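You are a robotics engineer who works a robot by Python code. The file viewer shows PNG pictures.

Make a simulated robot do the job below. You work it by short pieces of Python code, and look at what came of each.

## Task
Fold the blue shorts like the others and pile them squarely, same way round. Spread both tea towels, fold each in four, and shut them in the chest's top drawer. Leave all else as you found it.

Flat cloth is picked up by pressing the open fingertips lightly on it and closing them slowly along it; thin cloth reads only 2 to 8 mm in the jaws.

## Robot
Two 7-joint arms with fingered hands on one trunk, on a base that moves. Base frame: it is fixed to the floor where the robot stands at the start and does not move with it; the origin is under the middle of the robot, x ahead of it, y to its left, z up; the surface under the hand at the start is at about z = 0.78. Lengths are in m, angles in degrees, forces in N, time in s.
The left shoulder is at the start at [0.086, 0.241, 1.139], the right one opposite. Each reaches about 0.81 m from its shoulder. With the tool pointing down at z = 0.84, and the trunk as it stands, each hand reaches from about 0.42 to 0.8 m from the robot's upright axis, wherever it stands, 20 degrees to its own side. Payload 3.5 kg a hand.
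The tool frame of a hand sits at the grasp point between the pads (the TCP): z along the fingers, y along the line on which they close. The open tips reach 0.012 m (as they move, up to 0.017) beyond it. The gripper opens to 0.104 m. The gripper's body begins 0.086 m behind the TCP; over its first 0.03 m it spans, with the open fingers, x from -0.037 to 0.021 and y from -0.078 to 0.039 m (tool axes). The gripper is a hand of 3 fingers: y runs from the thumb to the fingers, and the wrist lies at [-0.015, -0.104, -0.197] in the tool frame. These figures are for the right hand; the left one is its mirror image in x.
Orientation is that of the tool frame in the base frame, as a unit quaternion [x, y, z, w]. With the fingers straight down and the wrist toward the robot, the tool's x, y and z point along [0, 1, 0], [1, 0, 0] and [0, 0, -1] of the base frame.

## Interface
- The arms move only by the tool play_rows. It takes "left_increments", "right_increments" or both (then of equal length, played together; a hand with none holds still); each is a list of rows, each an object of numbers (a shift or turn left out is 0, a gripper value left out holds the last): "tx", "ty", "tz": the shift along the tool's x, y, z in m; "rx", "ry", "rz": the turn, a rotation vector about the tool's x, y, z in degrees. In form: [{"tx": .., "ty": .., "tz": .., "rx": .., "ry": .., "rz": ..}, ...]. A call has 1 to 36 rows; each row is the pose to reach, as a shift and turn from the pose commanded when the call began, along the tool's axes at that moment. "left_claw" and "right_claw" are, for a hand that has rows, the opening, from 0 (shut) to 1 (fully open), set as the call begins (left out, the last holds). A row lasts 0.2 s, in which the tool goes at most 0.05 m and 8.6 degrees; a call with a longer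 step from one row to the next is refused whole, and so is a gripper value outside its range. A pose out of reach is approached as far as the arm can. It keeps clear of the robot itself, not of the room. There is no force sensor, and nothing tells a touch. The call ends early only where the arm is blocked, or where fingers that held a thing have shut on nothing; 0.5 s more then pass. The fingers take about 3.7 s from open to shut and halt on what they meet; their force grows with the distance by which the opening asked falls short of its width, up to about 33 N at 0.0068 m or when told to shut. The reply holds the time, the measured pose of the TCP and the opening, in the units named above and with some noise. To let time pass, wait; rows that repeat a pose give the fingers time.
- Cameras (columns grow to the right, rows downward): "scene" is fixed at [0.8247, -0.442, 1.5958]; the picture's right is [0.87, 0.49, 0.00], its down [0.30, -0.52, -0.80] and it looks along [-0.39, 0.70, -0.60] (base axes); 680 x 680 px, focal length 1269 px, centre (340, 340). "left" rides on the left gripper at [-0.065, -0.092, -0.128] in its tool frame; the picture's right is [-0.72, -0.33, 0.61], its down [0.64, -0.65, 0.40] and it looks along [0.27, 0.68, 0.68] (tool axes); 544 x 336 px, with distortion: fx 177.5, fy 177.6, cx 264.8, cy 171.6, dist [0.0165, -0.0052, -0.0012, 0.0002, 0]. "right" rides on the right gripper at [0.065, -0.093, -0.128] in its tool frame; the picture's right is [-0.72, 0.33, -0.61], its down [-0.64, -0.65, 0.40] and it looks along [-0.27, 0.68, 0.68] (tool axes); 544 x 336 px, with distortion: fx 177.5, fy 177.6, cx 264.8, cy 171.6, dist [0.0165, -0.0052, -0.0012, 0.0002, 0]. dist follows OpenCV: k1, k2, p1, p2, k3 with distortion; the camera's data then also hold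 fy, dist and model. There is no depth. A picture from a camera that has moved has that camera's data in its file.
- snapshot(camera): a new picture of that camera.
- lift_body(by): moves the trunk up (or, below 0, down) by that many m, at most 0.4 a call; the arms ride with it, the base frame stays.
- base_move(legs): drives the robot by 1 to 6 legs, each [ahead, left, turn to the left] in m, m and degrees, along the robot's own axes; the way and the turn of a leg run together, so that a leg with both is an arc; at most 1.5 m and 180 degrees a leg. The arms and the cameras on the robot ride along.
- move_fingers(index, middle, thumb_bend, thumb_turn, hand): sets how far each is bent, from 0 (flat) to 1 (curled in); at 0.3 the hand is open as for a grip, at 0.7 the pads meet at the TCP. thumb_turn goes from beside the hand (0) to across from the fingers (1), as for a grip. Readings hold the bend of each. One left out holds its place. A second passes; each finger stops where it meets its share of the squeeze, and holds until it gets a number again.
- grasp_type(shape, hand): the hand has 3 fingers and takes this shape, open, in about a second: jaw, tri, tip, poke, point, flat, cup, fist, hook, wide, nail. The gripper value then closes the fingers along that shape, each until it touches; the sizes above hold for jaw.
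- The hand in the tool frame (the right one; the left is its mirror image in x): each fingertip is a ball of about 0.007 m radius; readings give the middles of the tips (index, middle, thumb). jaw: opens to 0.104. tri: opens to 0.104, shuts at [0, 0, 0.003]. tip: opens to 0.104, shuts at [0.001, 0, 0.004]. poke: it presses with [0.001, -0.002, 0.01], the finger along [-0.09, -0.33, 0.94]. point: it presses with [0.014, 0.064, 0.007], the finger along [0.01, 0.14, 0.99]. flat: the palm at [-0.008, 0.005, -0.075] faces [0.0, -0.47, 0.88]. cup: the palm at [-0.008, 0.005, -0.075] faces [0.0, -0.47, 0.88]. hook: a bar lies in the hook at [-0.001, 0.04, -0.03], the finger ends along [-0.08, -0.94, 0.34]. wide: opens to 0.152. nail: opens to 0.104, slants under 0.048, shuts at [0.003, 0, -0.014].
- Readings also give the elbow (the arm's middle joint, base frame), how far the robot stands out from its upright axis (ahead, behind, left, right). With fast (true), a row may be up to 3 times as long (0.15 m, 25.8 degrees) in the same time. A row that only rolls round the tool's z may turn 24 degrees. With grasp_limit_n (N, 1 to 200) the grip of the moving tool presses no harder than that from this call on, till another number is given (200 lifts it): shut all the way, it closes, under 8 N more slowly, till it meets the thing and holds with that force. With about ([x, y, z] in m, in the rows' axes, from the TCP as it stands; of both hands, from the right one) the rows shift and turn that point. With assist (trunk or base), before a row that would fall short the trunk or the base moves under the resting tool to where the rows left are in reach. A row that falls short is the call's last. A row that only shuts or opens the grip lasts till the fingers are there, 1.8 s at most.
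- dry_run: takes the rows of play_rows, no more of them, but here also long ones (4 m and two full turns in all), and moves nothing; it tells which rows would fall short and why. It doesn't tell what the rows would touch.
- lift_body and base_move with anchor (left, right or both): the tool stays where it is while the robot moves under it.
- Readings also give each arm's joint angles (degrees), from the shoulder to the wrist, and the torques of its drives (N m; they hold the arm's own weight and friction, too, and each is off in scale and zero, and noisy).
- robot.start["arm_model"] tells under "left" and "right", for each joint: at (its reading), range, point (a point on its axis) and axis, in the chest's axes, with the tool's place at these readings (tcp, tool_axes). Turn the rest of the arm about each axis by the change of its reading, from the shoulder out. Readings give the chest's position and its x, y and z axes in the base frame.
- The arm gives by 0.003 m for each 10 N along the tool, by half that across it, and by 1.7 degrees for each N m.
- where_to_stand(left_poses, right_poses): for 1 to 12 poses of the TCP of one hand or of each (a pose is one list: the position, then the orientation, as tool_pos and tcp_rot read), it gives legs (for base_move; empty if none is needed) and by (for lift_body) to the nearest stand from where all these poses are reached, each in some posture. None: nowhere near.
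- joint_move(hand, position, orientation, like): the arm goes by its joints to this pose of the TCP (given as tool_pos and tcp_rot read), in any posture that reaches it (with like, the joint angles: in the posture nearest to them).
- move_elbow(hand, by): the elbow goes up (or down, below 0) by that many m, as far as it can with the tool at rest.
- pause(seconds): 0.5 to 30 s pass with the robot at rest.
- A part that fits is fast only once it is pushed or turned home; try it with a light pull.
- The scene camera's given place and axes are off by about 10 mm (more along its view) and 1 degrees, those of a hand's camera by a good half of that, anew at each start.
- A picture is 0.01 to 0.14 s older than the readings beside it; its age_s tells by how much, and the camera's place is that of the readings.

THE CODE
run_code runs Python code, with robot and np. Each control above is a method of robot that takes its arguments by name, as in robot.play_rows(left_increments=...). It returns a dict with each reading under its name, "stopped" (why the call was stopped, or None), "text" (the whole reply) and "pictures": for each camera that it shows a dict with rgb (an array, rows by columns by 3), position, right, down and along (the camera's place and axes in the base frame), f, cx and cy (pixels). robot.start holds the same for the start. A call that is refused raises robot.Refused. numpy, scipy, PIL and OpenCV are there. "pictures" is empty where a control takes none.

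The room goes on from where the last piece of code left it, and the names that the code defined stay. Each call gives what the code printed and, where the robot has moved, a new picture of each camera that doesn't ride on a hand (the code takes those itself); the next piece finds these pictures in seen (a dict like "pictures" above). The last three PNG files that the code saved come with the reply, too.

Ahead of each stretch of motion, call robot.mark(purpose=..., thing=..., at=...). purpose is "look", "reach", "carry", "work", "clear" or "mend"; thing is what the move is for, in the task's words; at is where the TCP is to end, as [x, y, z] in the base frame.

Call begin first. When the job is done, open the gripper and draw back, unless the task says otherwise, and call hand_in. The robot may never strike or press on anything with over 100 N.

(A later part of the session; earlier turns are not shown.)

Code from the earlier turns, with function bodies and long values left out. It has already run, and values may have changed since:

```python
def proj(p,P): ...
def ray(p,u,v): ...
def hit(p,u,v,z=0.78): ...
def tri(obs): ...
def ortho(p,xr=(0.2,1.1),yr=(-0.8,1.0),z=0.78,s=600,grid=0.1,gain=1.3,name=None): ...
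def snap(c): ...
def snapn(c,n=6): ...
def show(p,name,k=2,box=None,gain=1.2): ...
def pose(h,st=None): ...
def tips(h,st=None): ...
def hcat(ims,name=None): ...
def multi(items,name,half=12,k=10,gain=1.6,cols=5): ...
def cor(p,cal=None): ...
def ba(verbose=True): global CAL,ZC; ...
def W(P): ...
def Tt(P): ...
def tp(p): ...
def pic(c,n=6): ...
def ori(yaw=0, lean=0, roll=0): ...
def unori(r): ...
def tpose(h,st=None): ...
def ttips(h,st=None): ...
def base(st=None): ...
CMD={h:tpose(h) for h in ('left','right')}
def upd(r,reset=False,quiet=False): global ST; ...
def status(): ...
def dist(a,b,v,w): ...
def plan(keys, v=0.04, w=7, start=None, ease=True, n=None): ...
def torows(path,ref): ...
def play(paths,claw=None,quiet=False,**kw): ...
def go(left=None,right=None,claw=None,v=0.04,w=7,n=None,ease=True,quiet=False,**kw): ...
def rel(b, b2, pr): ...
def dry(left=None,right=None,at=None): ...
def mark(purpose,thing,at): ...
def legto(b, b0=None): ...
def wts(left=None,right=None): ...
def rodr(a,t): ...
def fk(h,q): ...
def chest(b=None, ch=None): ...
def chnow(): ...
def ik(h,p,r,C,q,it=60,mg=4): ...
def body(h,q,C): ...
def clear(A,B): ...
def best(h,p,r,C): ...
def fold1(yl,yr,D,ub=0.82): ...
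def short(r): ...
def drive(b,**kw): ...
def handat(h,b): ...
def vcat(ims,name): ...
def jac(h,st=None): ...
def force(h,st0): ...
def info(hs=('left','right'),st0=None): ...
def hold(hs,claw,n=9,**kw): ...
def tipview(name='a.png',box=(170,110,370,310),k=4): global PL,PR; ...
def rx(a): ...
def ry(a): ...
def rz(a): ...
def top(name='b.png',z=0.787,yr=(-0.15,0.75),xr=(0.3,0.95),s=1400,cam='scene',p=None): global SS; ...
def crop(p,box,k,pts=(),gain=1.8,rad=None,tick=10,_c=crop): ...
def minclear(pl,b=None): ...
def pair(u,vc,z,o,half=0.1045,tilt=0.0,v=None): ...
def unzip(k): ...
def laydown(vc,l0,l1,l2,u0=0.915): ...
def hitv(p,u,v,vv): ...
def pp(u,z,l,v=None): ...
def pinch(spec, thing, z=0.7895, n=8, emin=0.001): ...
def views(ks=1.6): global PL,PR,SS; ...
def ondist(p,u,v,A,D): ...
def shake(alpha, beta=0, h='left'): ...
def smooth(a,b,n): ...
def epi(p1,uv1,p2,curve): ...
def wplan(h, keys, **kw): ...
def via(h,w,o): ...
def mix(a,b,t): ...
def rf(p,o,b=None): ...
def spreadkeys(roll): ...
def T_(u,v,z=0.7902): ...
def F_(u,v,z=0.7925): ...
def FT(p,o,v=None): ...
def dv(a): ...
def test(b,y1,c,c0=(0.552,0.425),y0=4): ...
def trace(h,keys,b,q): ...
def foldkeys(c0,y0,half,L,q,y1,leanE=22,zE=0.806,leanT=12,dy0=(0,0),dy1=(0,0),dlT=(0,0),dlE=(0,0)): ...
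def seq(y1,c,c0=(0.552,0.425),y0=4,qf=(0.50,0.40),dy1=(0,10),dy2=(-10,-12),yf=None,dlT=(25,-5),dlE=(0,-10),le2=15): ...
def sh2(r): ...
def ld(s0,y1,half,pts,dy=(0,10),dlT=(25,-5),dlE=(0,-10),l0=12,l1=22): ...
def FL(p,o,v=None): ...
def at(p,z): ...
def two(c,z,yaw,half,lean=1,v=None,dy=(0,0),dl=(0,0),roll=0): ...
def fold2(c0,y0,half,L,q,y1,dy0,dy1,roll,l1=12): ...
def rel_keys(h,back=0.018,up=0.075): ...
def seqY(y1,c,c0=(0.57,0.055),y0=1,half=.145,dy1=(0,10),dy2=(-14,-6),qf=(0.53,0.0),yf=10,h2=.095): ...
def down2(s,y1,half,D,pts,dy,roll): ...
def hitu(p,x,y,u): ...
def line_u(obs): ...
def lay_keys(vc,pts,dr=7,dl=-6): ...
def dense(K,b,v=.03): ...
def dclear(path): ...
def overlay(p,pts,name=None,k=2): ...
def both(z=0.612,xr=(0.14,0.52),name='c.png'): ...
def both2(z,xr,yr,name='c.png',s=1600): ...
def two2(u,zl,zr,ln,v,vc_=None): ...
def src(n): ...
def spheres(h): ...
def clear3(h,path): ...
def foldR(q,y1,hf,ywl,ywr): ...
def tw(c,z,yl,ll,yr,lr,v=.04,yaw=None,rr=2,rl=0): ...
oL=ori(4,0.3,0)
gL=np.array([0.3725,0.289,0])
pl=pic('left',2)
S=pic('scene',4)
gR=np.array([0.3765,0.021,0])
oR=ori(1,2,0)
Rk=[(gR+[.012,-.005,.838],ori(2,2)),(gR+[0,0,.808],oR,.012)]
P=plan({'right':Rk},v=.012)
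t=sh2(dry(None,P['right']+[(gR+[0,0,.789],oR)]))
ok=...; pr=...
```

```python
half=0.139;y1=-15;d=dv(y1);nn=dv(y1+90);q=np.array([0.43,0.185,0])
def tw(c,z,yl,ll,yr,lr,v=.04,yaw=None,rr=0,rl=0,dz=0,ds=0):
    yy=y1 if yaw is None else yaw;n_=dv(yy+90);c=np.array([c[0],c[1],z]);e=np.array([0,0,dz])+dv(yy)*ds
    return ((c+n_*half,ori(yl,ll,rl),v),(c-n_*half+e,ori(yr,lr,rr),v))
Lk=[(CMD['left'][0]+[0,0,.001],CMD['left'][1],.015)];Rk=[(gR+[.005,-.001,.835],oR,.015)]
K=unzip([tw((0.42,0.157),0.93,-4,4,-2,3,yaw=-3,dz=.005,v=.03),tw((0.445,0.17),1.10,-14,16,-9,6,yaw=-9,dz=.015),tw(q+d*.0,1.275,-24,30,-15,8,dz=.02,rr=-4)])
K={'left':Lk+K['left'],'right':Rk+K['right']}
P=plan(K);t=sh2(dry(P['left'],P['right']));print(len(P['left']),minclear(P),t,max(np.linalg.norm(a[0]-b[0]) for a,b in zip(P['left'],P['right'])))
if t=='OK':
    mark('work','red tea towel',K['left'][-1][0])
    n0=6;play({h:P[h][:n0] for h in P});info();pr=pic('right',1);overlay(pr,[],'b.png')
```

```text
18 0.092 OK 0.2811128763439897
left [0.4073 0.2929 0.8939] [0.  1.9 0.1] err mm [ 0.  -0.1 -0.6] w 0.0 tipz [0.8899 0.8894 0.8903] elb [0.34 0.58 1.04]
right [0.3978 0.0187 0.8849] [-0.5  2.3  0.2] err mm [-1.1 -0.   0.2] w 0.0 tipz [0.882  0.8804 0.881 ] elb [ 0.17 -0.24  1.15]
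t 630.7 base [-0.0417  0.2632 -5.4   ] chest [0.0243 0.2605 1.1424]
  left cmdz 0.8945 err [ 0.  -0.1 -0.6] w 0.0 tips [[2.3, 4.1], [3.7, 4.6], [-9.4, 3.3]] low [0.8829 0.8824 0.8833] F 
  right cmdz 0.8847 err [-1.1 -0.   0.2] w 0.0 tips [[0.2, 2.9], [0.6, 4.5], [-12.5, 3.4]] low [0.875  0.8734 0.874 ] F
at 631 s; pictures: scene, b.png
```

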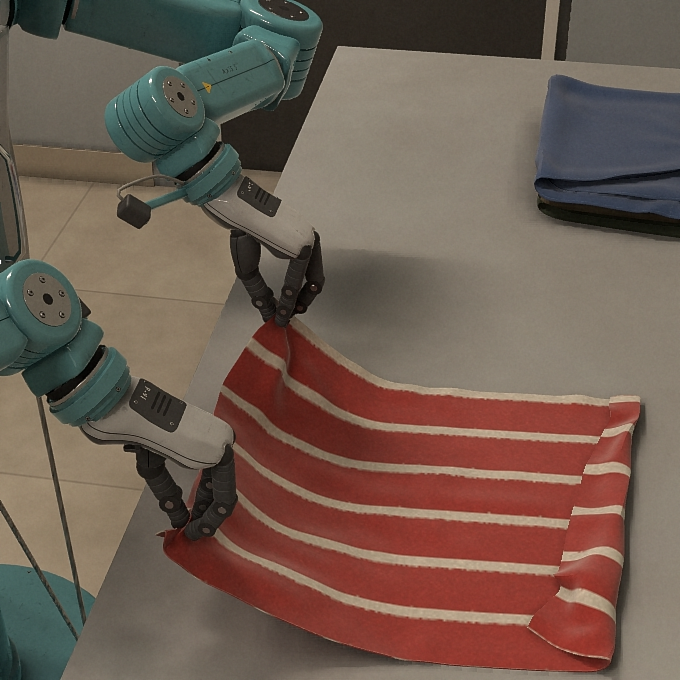

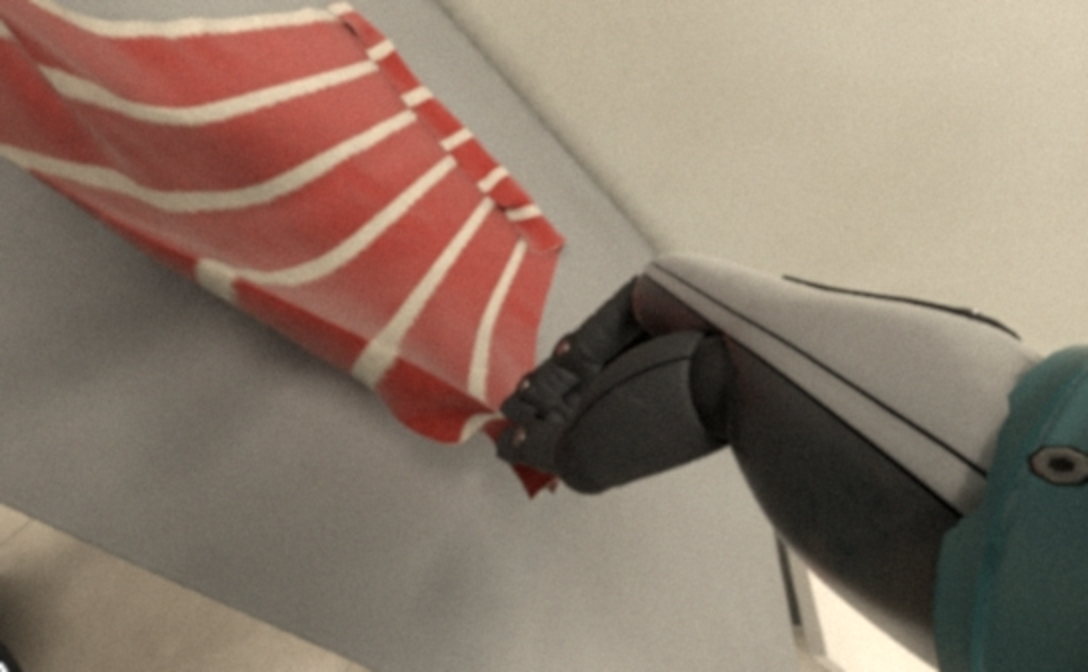

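```python
play({h:P[h][n0:] for h in P});info()
pr=pic('right',1);pl=pic('left',1);overlay(pr,[],'b.png');overlay(pl,[],'a.png')
```

```text
left [0.465  0.3193 1.2751] [-24.   30.2   0.3] err mm [-1.   0.   0.1] w 0.0 tipz [1.2733 1.272  1.267 ] elb [0.33 0.62 1.22]
right [0.393  0.0493 1.2947] [-15.2   8.1  -4.1] err mm [-1.1 -1.4 -0.3] w 0.0 tipz [1.2914 1.2911 1.2896] elb [ 0.16 -0.15  1.35]
t 633.7 base [-0.0417  0.2633 -5.4   ] chest [0.0243 0.2605 1.1426]
  left cmdz 1.2750 err [-1.   0.   0.1] w 0.0 tips [[3.5, 4.1], [-1.8, 2.6], [-9.5, 3.8]] low [1.2663 1.265  1.26  ] F 
  right cmdz 1.2950 err [-1.1 -1.4 -0.3] w 0.0 tips [[0.2, 2.9], [0.6, 4.5], [-12.5, 3.4]] low [1.2844 1.2841 1.2826] F
at 635 s; pictures: scene, b.png, a.png
```

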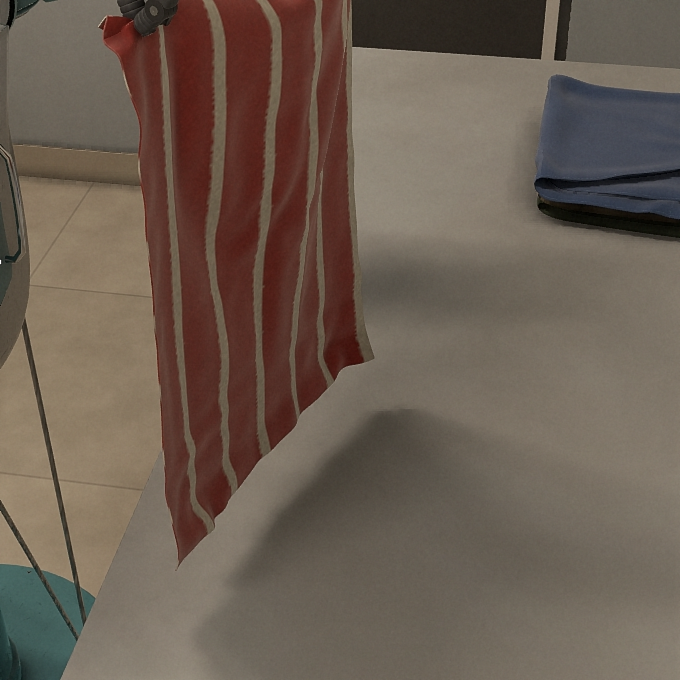

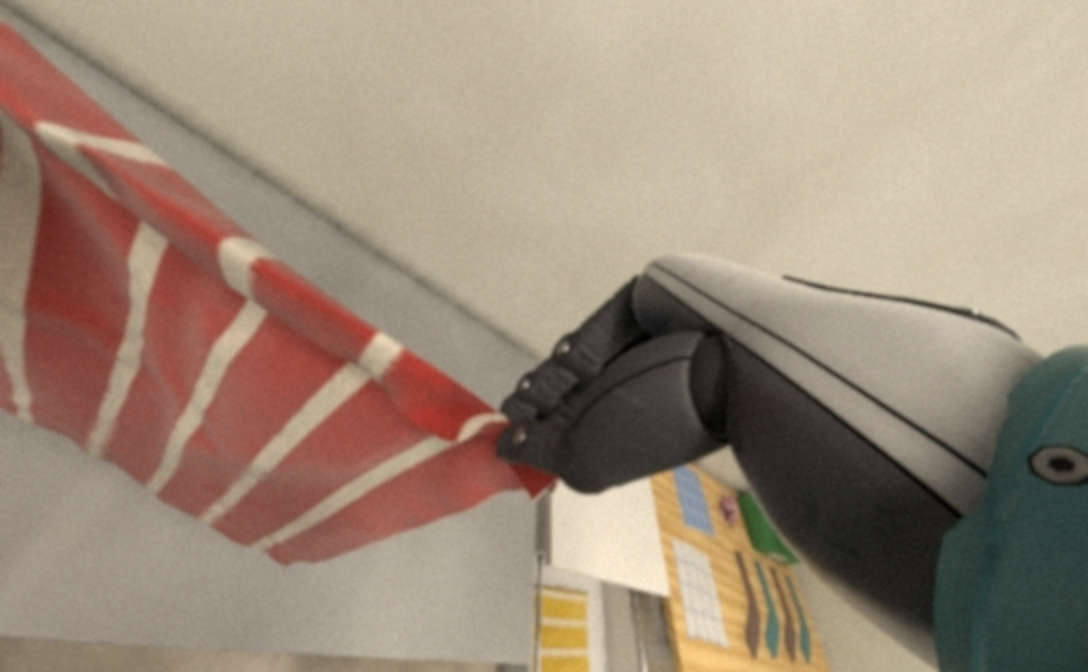

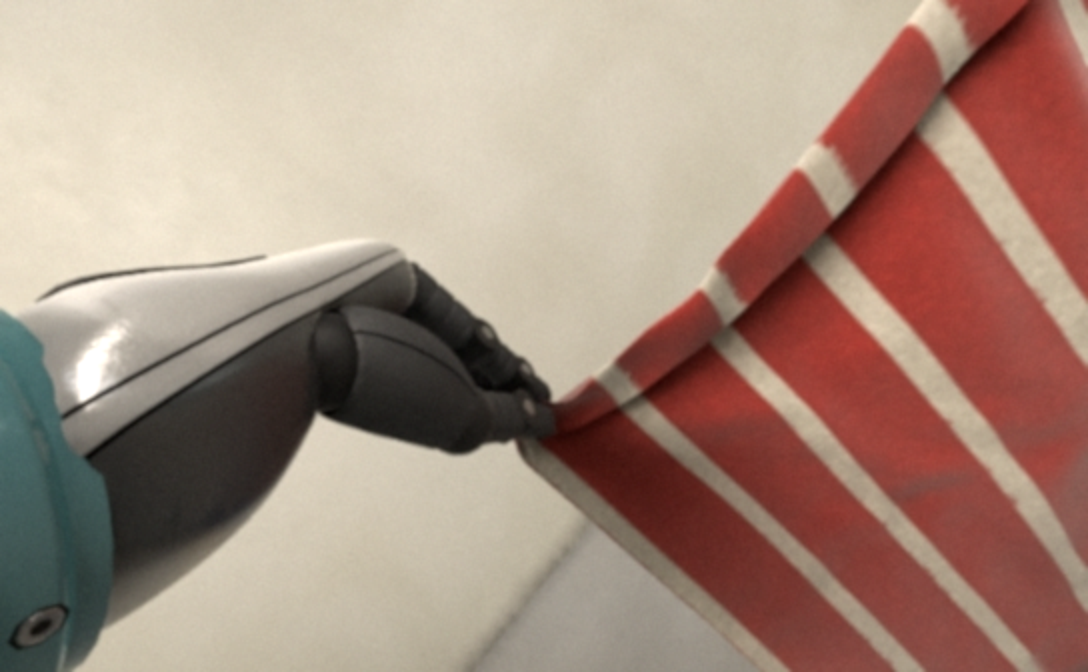

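```python
S=pic('scene',1);pr=pic('right',1);S_=tp(S);B=tp(pr)
crop(S,(140,320,400,590),3,gain=2.).save('a.png');crop(pr,(0,190,180,300),6,gain=1.4).save('b.png')
print(tri([(S_,177,568),(B,142.5,282)]),tri([(S_,266,455),(B,76,246)]),tri([(S_,333,384),(B,12,209)]))
print(hitv(S_,374,358,0.34),hitv(S_,374,358,0.32))
```

```text
(array([0.3806, 0.0111, 0.8313]), [array([ 0.7, -0.1]), array([-0. ,  0.3])]) (array([0.4231, 0.1653, 0.8269]), [array([ 3.6, -1.2]), array([-0.3,  1.7])]) (array([0.4628, 0.2903, 0.8176]), [array([ 3.5, -1.7]), array([-0.3,  2. ])])
[0.4927 0.34   0.8143] [0.4957 0.32   0.8298]
at 637 s; pictures: a.png, b.png
```

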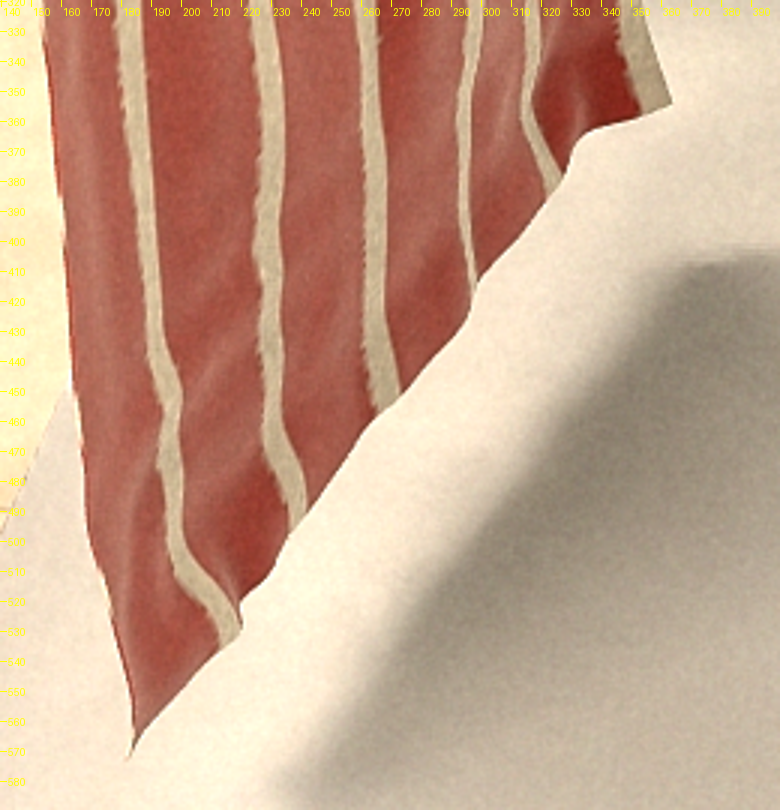

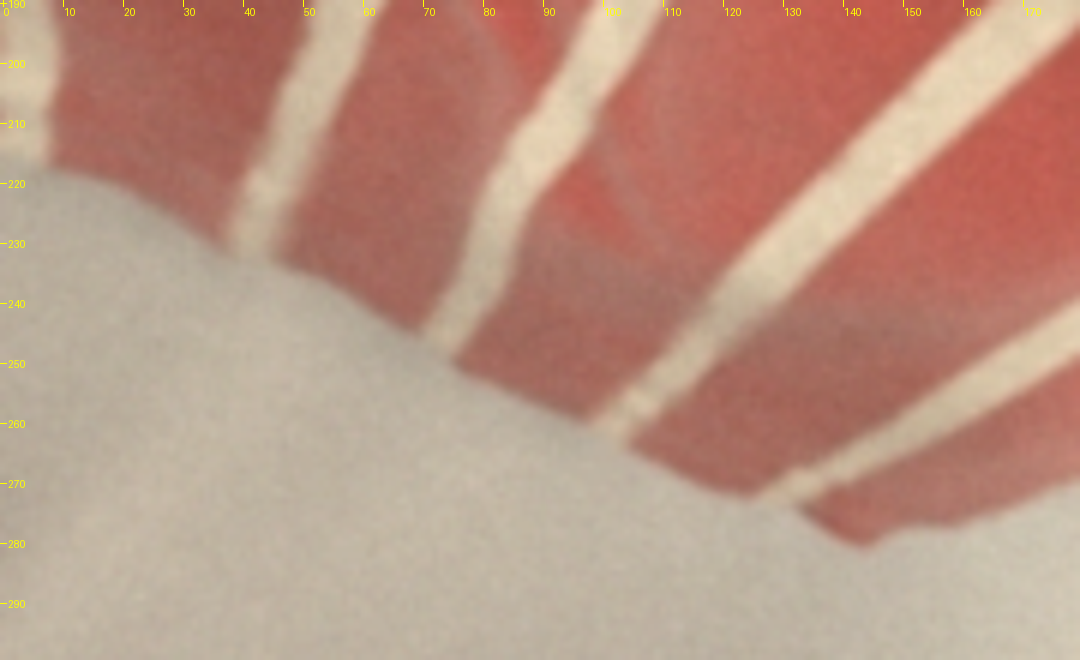

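```python
K=unzip([tw(q-d*.028,1.245,-24,28,-15,7,dz=.006,rr=-3,v=.02),tw(q+d*.04,1.226,-22,30,-15,9,dz=.005,rr=-2,v=.025),tw(q+d*.11,1.18,-20,31,-15,11,dz=.005,v=.033),tw(q+d*.19,1.10,-18,31,-15,14,dz=.005,v=.035),tw(q+d*.275,0.995,-17,30,-15,18,dz=.005,v=.033)])
P=plan(K);t=sh2(dry(P['left'],P['right']));print(len(P['left']),minclear(P),t)
if t=='OK':
    mark('work','red tea towel',K['right'][-1][0]);play(P);info()
    pr=pic('right',2);pl=pic('left',2);overlay(pr,[],'b.png');overlay(pl,[],'c.png');top('a.png',yr=(-0.1,0.45),xr=(0.3,0.8),s=1600,z=.782);
```

```text
17 0.108 OK
left [0.7316 0.2482 0.9956] [-17.1  30.2   0.1] err mm [0.  0.2 0.6] w 0.0 tipz [0.9938 0.9925 0.9875] elb [0.36 0.52 1.08]
right [ 0.6589 -0.0209  1.0003] [-15.2  18.    0.3] err mm [-0.8 -0.5  0.3] w 0.0 tipz [0.9976 0.9961 0.9932] elb [ 0.27 -0.15  1.19]
t 641.3 base [-0.0417  0.2632 -5.4   ] chest [0.0239 0.2605 1.1437]
  left cmdz 0.9950 err [0.  0.2 0.6] w 0.0 tips [[3.5, 4.1], [-1.8, 2.6], [-8.2, 4.6]] low [0.9868 0.9855 0.9805] F 
  right cmdz 1.0000 err [-0.8 -0.5  0.3] w 0.0 tips [[0.2, 2.9], [0.6, 4.5], [-12.5, 3.4]] low [0.9906 0.9891 0.9862] F
at 642 s; pictures: scene, b.png, c.png, a.png
```

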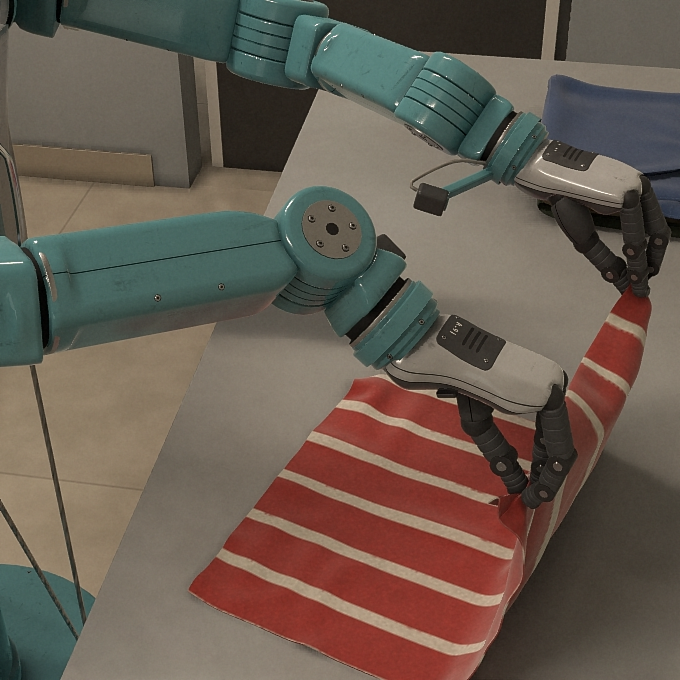

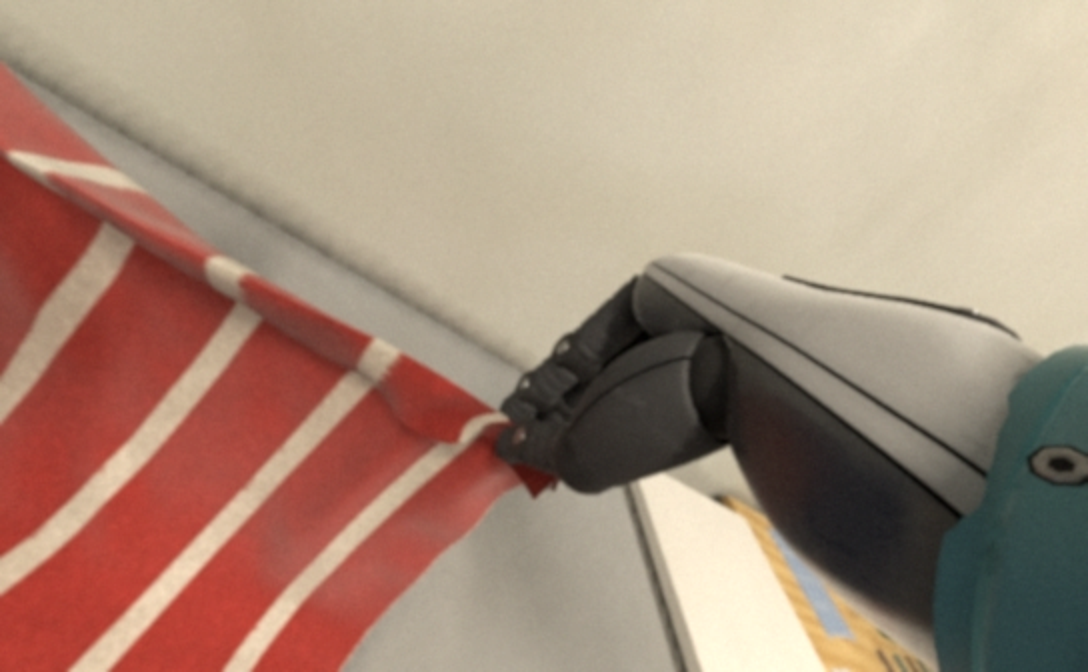

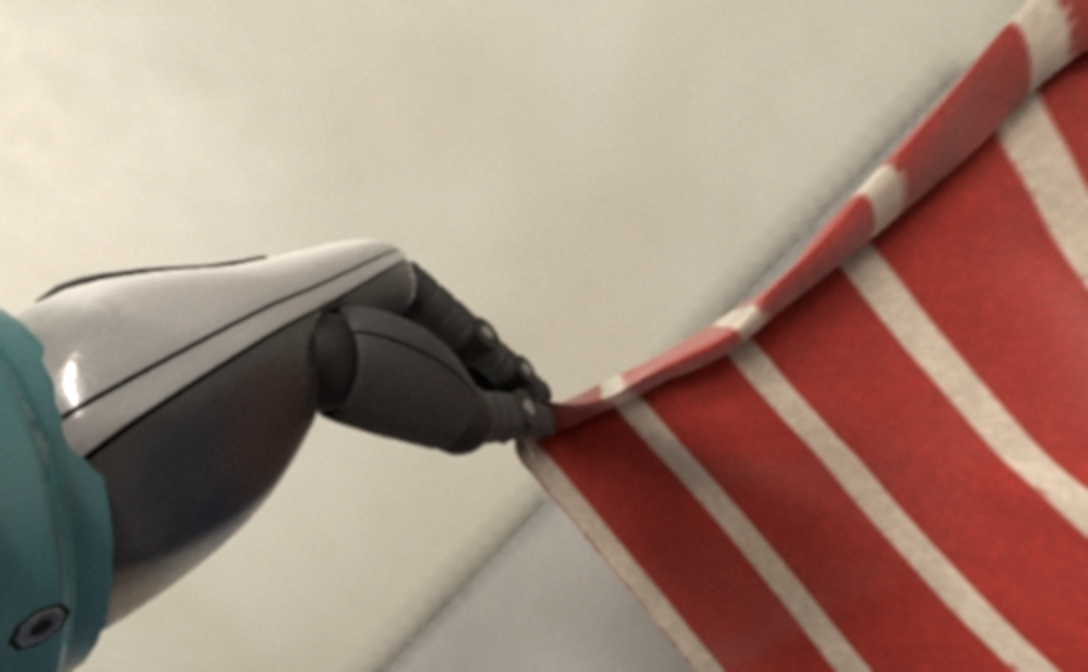

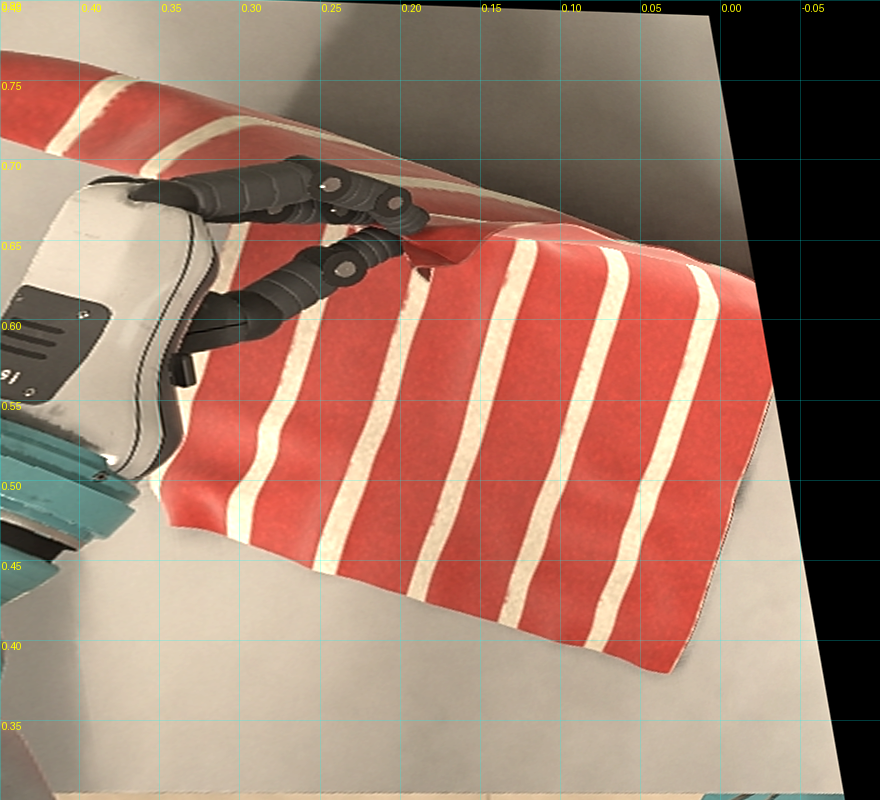

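```python
print(status())
import inspect
ps=pic('scene',1); pl=pic('left',1); pr=pic('right',1)
from PIL import Image
Image.fromarray(ps['rgb']).save('s.png'); Image.fromarray(pl['rgb']).resize((1088,672)).save('l.png'); Image.fromarray(pr['rgb']).resize((1088,672)).save('r.png')
```

```text
left [0.7316 0.2482 0.9956] [-17.1  30.2   0.1] err mm [0.  0.2 0.6] w 0.0 tipz [0.9938 0.9925 0.9875] elb [0.36 0.52 1.08]
right [ 0.6589 -0.0209  1.0003] [-15.2  18.    0.3] err mm [-0.8 -0.5  0.3] w 0.0 tipz [0.9976 0.9961 0.9932] elb [ 0.27 -0.15  1.19]
t 641.3 base [-0.0417  0.2632 -5.4   ] chest [0.0239 0.2605 1.1437]
None
at 642 s; pictures: s.png, l.png, r.png
```

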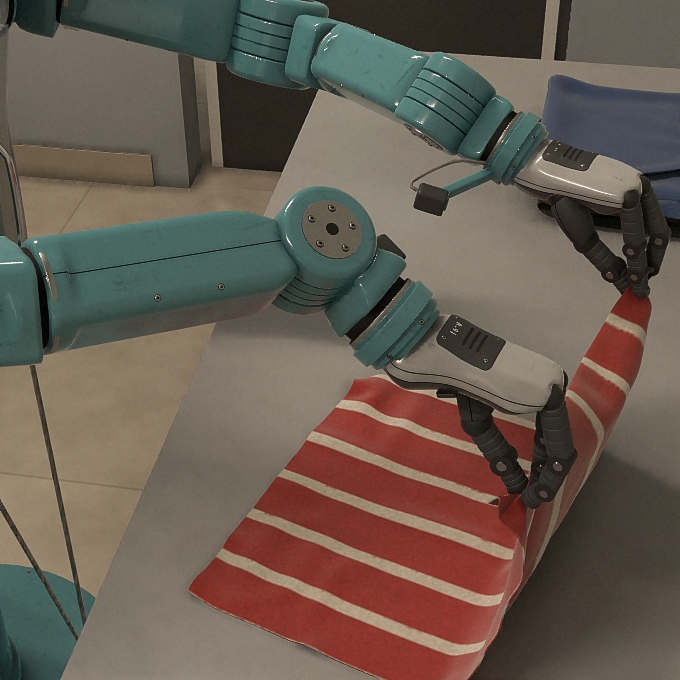

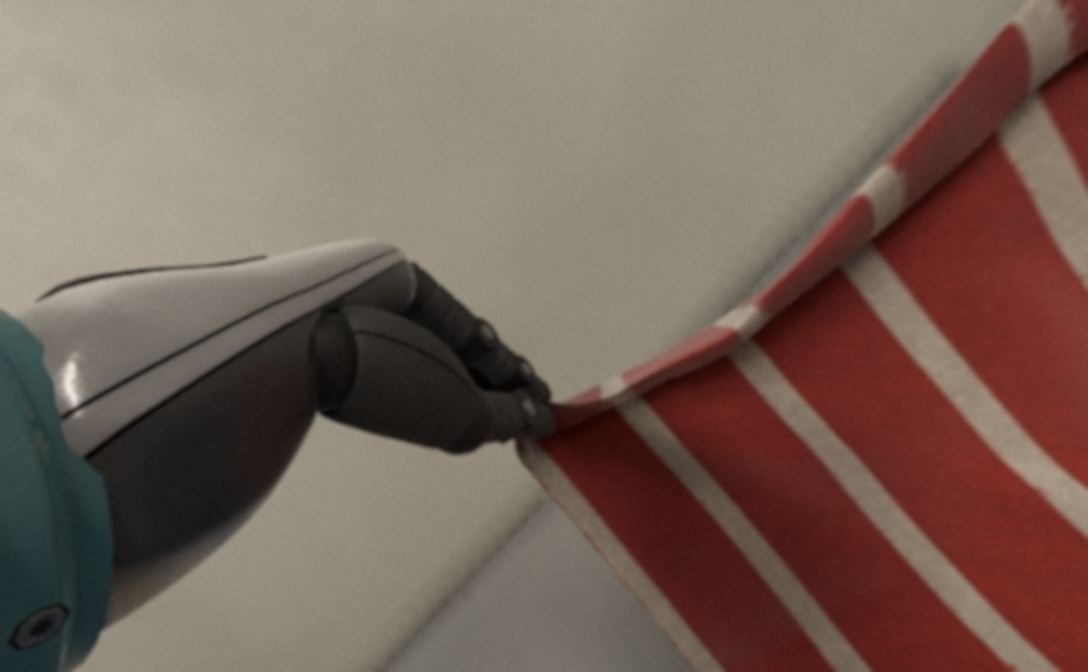

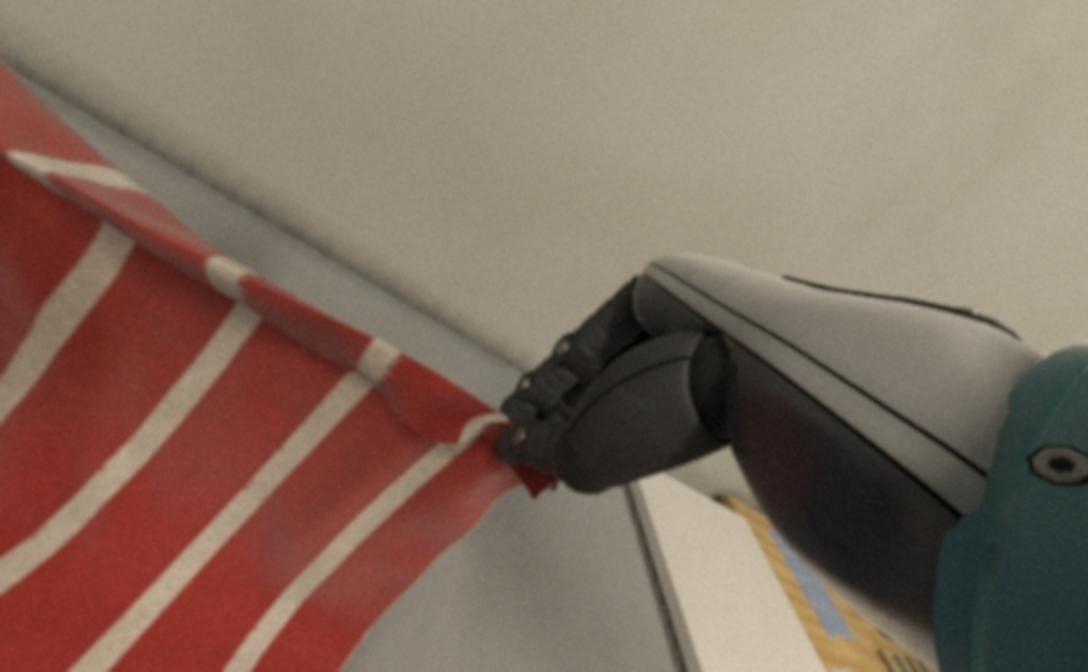

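```python
ps=pic('scene',8)
im=Image.fromarray(ps['rgb']).crop((300,340,440,460)).resize((980,840),Image.BICUBIC)
im=Image.fromarray(np.clip(np.array(im)*1.5,0,255).astype('uint8')); im.save('c.png')
top('b.png',p=ps,yr=(-0.1,0.5),xr=(0.3,0.85),s=1500,z=0.783)
print(half,y1,d,nn,q)
```

```text
0.139 -15 [ 0.9659 -0.2588  0.    ] [0.2588 0.9659 0.    ] [0.43  0.185 0.   ]
at 642 s; pictures: c.png, b.png
```

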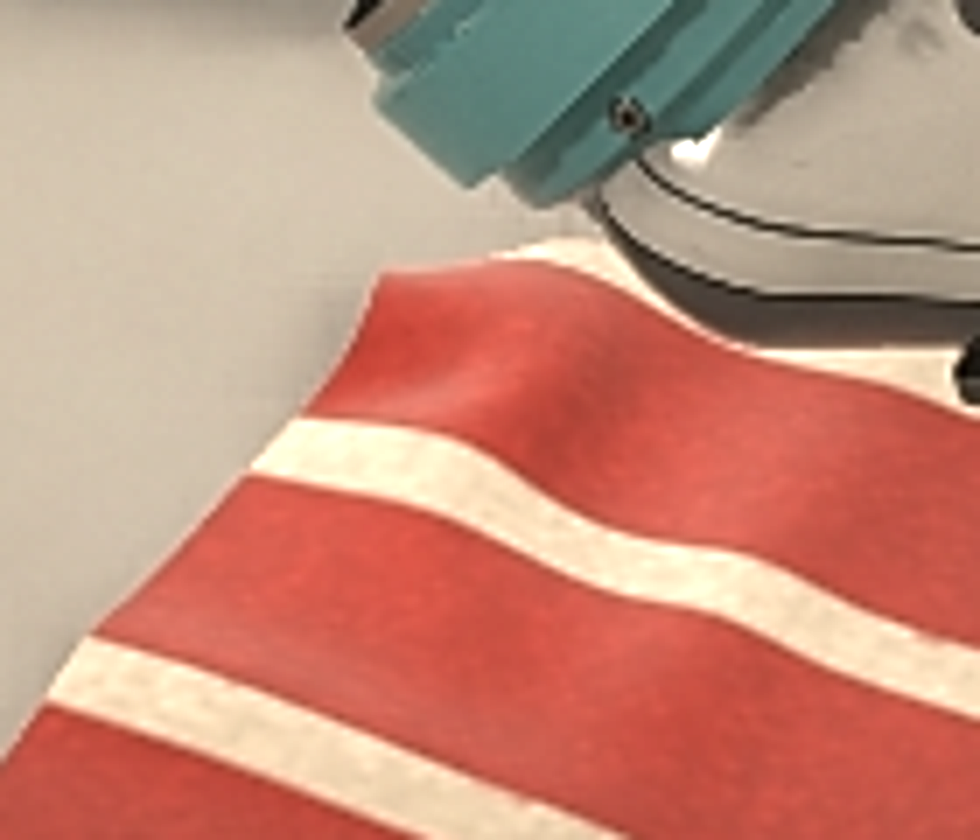

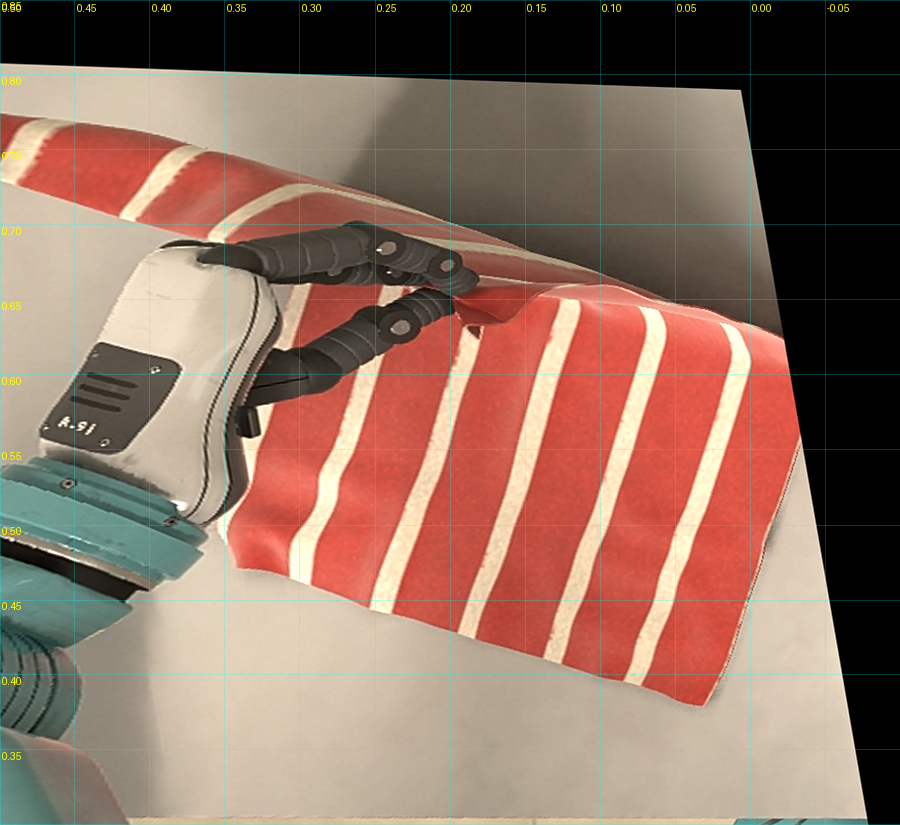

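```python
import linecache
ks=sorted([int(k[4:]) for k in linecache.cache if k.startswith('code') and k[4:].isdigit()])
y1=-16;d=dv(y1);nn=dv(y1+90)
c0=(CMD['left'][0]+CMD['right'][0])/2;print(c0,(c0-q)@d,(c0-q)@nn)
K=unzip([tw(q+d*.245,0.978,-17,26,-15,17,dz=.004,v=.03),tw(q+d*.175,0.940,-17,20,-15,14,dz=.003,v=.035),tw(q+d*.115,0.893,-17,14,-15,11,dz=.002,v=.035)])
P=plan(K);t=sh2(dry(P['left'],P['right']));print(len(P['left']),minclear(P),t)
if t=='OK':
    mark('work','red tea towel',K['right'][-1][0]);play(P);info()
    pr=pic('right',4);pl=pic('left',4);overlay(pr,[],'b.png');overlay(pl,[],'c.png');top('a.png',yr=(-0.1,0.45),xr=(0.3,0.8),s=1600,z=.782);
```

```text
[0.6956 0.1138 0.9975] 0.2749581161680077 0.004799411770252988
8 0.102 OK
left [0.5783 0.2871 0.8932] [-17.   14.1   0. ] err mm [-0.6  0.1  0.2] w 0.0 tipz [0.8905 0.8902 0.8867] elb [0.33 0.6  1.03]
right [0.5015 0.0193 0.8944] [-15.   10.9   0.1] err mm [-0.8 -0.3 -0.6] w 0.0 tipz [0.8916 0.8901 0.8887] elb [ 0.24 -0.19  1.15]
t 643.7 base [-0.0417  0.2632 -5.4   ] chest [0.0239 0.2606 1.1434]
  left cmdz 0.8930 err [-0.6  0.1  0.2] w 0.0 tips [[4.6, 3.9], [-1.8, 2.6], [-8.2, 4.6]] low [0.8835 0.8832 0.8797] F 
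  right cmdz 0.8950 err [-0.8 -0.3 -0.6] w 0.0 tips [[0.2, 2.9], [0.6, 4.5], [-12.5, 3.4]] low [0.8846 0.8831 0.8817] F
at 644 s; pictures: scene, b.png, c.png, a.png
```

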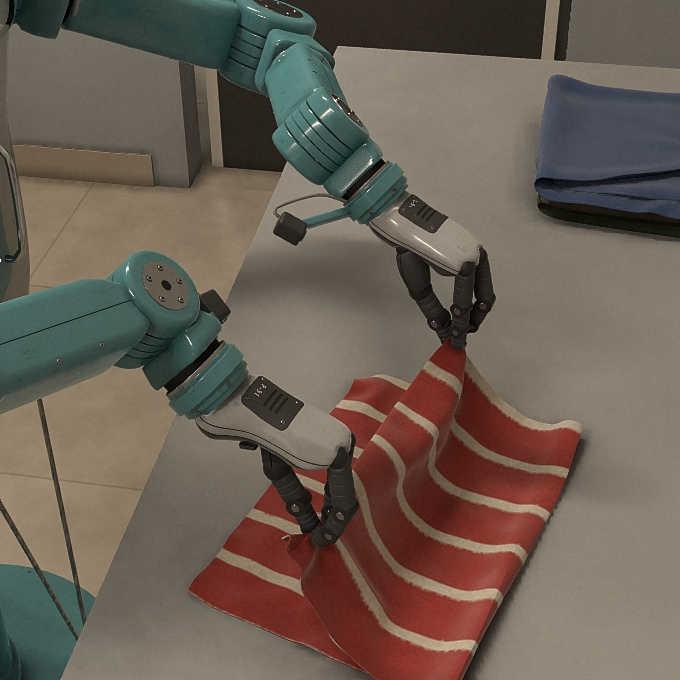

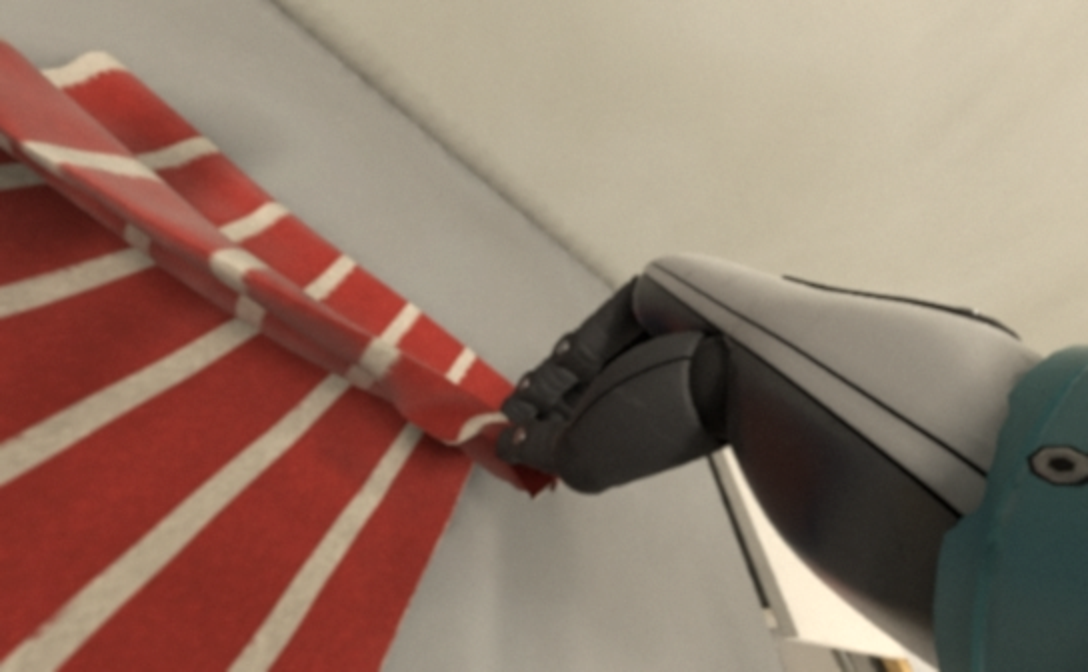

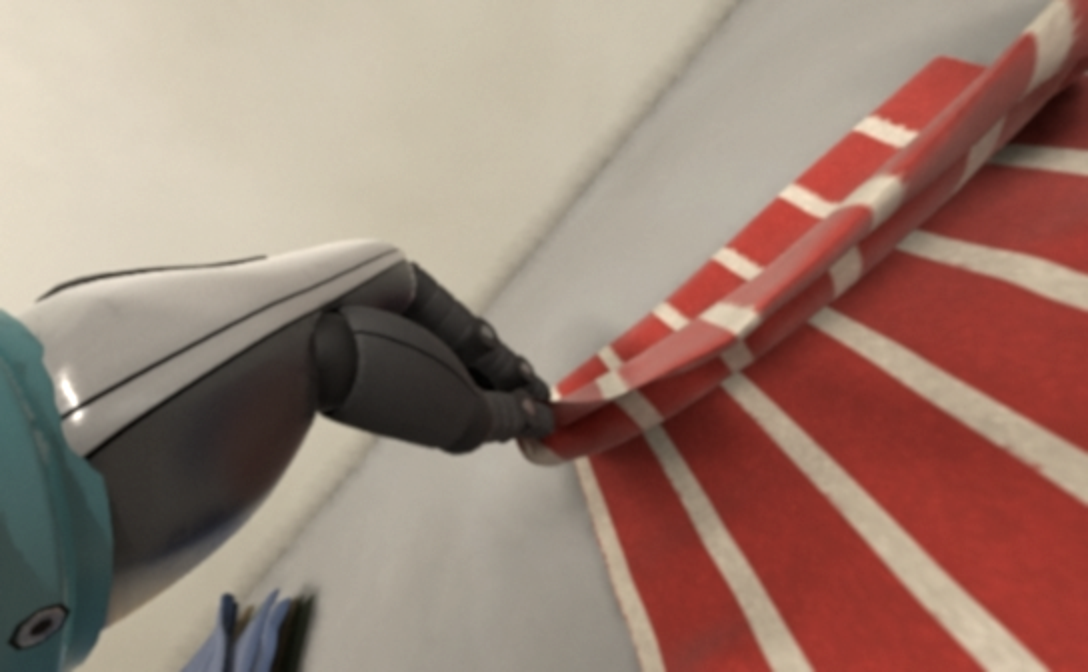

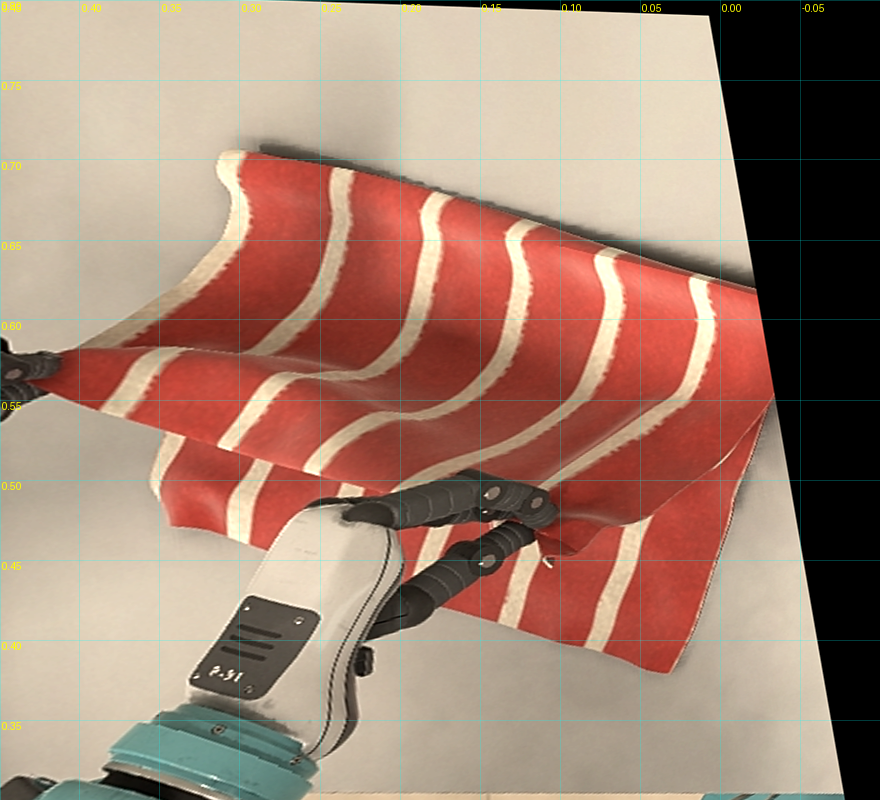

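```python
A=tp(pl);B=tp(pr);S=pic('scene',3);S_=tp(S)
def sn(p): p=np.array(p[:3],float);return np.round([(p-q)@d,(p-q)@nn,p[2]],4)
for nm,a,b in [('s4',(738,320),(75,160)),('s3',(878,192),(228,268)),('s2',(1050,25),(380,352))]:
    r=tri([(A,a[0]/2,a[1]/2),(B,b[0]/2,b[1]/2)]);print(nm,r)
    pp=r[0] if isinstance(r,tuple) else r
    print(sn(pp))
for px in [(190,591),(222,553),(252,513),(340,405)]:
    print(px,sn(hit(S_,*px,z=.782)))
print([sn(CMD[h][0]) for h in CMD])
crop(pl,(240,0,544,260),4,gain=1.3).save('a.png');crop(pr,(0,40,300,270),4,gain=1.3).save('b.png')
```

```text
s4 (array([0.5401, 0.201 , 0.8658]), [array([-0.8, -0.6]), array([-0.8,  0.8])])
[0.1014 0.0458 0.8658]
s3 (array([0.5206, 0.1462, 0.8754]), [array([1.4, 0.7]), array([ 0.9, -1.1])])
[ 0.0978 -0.0123  0.8754]
s2 (array([0.5083, 0.0884, 0.8824]), [array([0.1, 0. ]), array([ 0., -0.])])
[ 0.1019 -0.0712  0.8824]
(190, 591) [-0.0041 -0.1613  0.782 ]
(222, 553) [-0.0019 -0.1109  0.782 ]
(252, 513) [-0.0025 -0.0555  0.782 ]
(340, 405) [0.002  0.1187 0.782 ]
[array([0.115, 0.139, 0.893]), array([ 0.115, -0.139,  0.895])]
at 644 s; pictures: a.png, b.png
```

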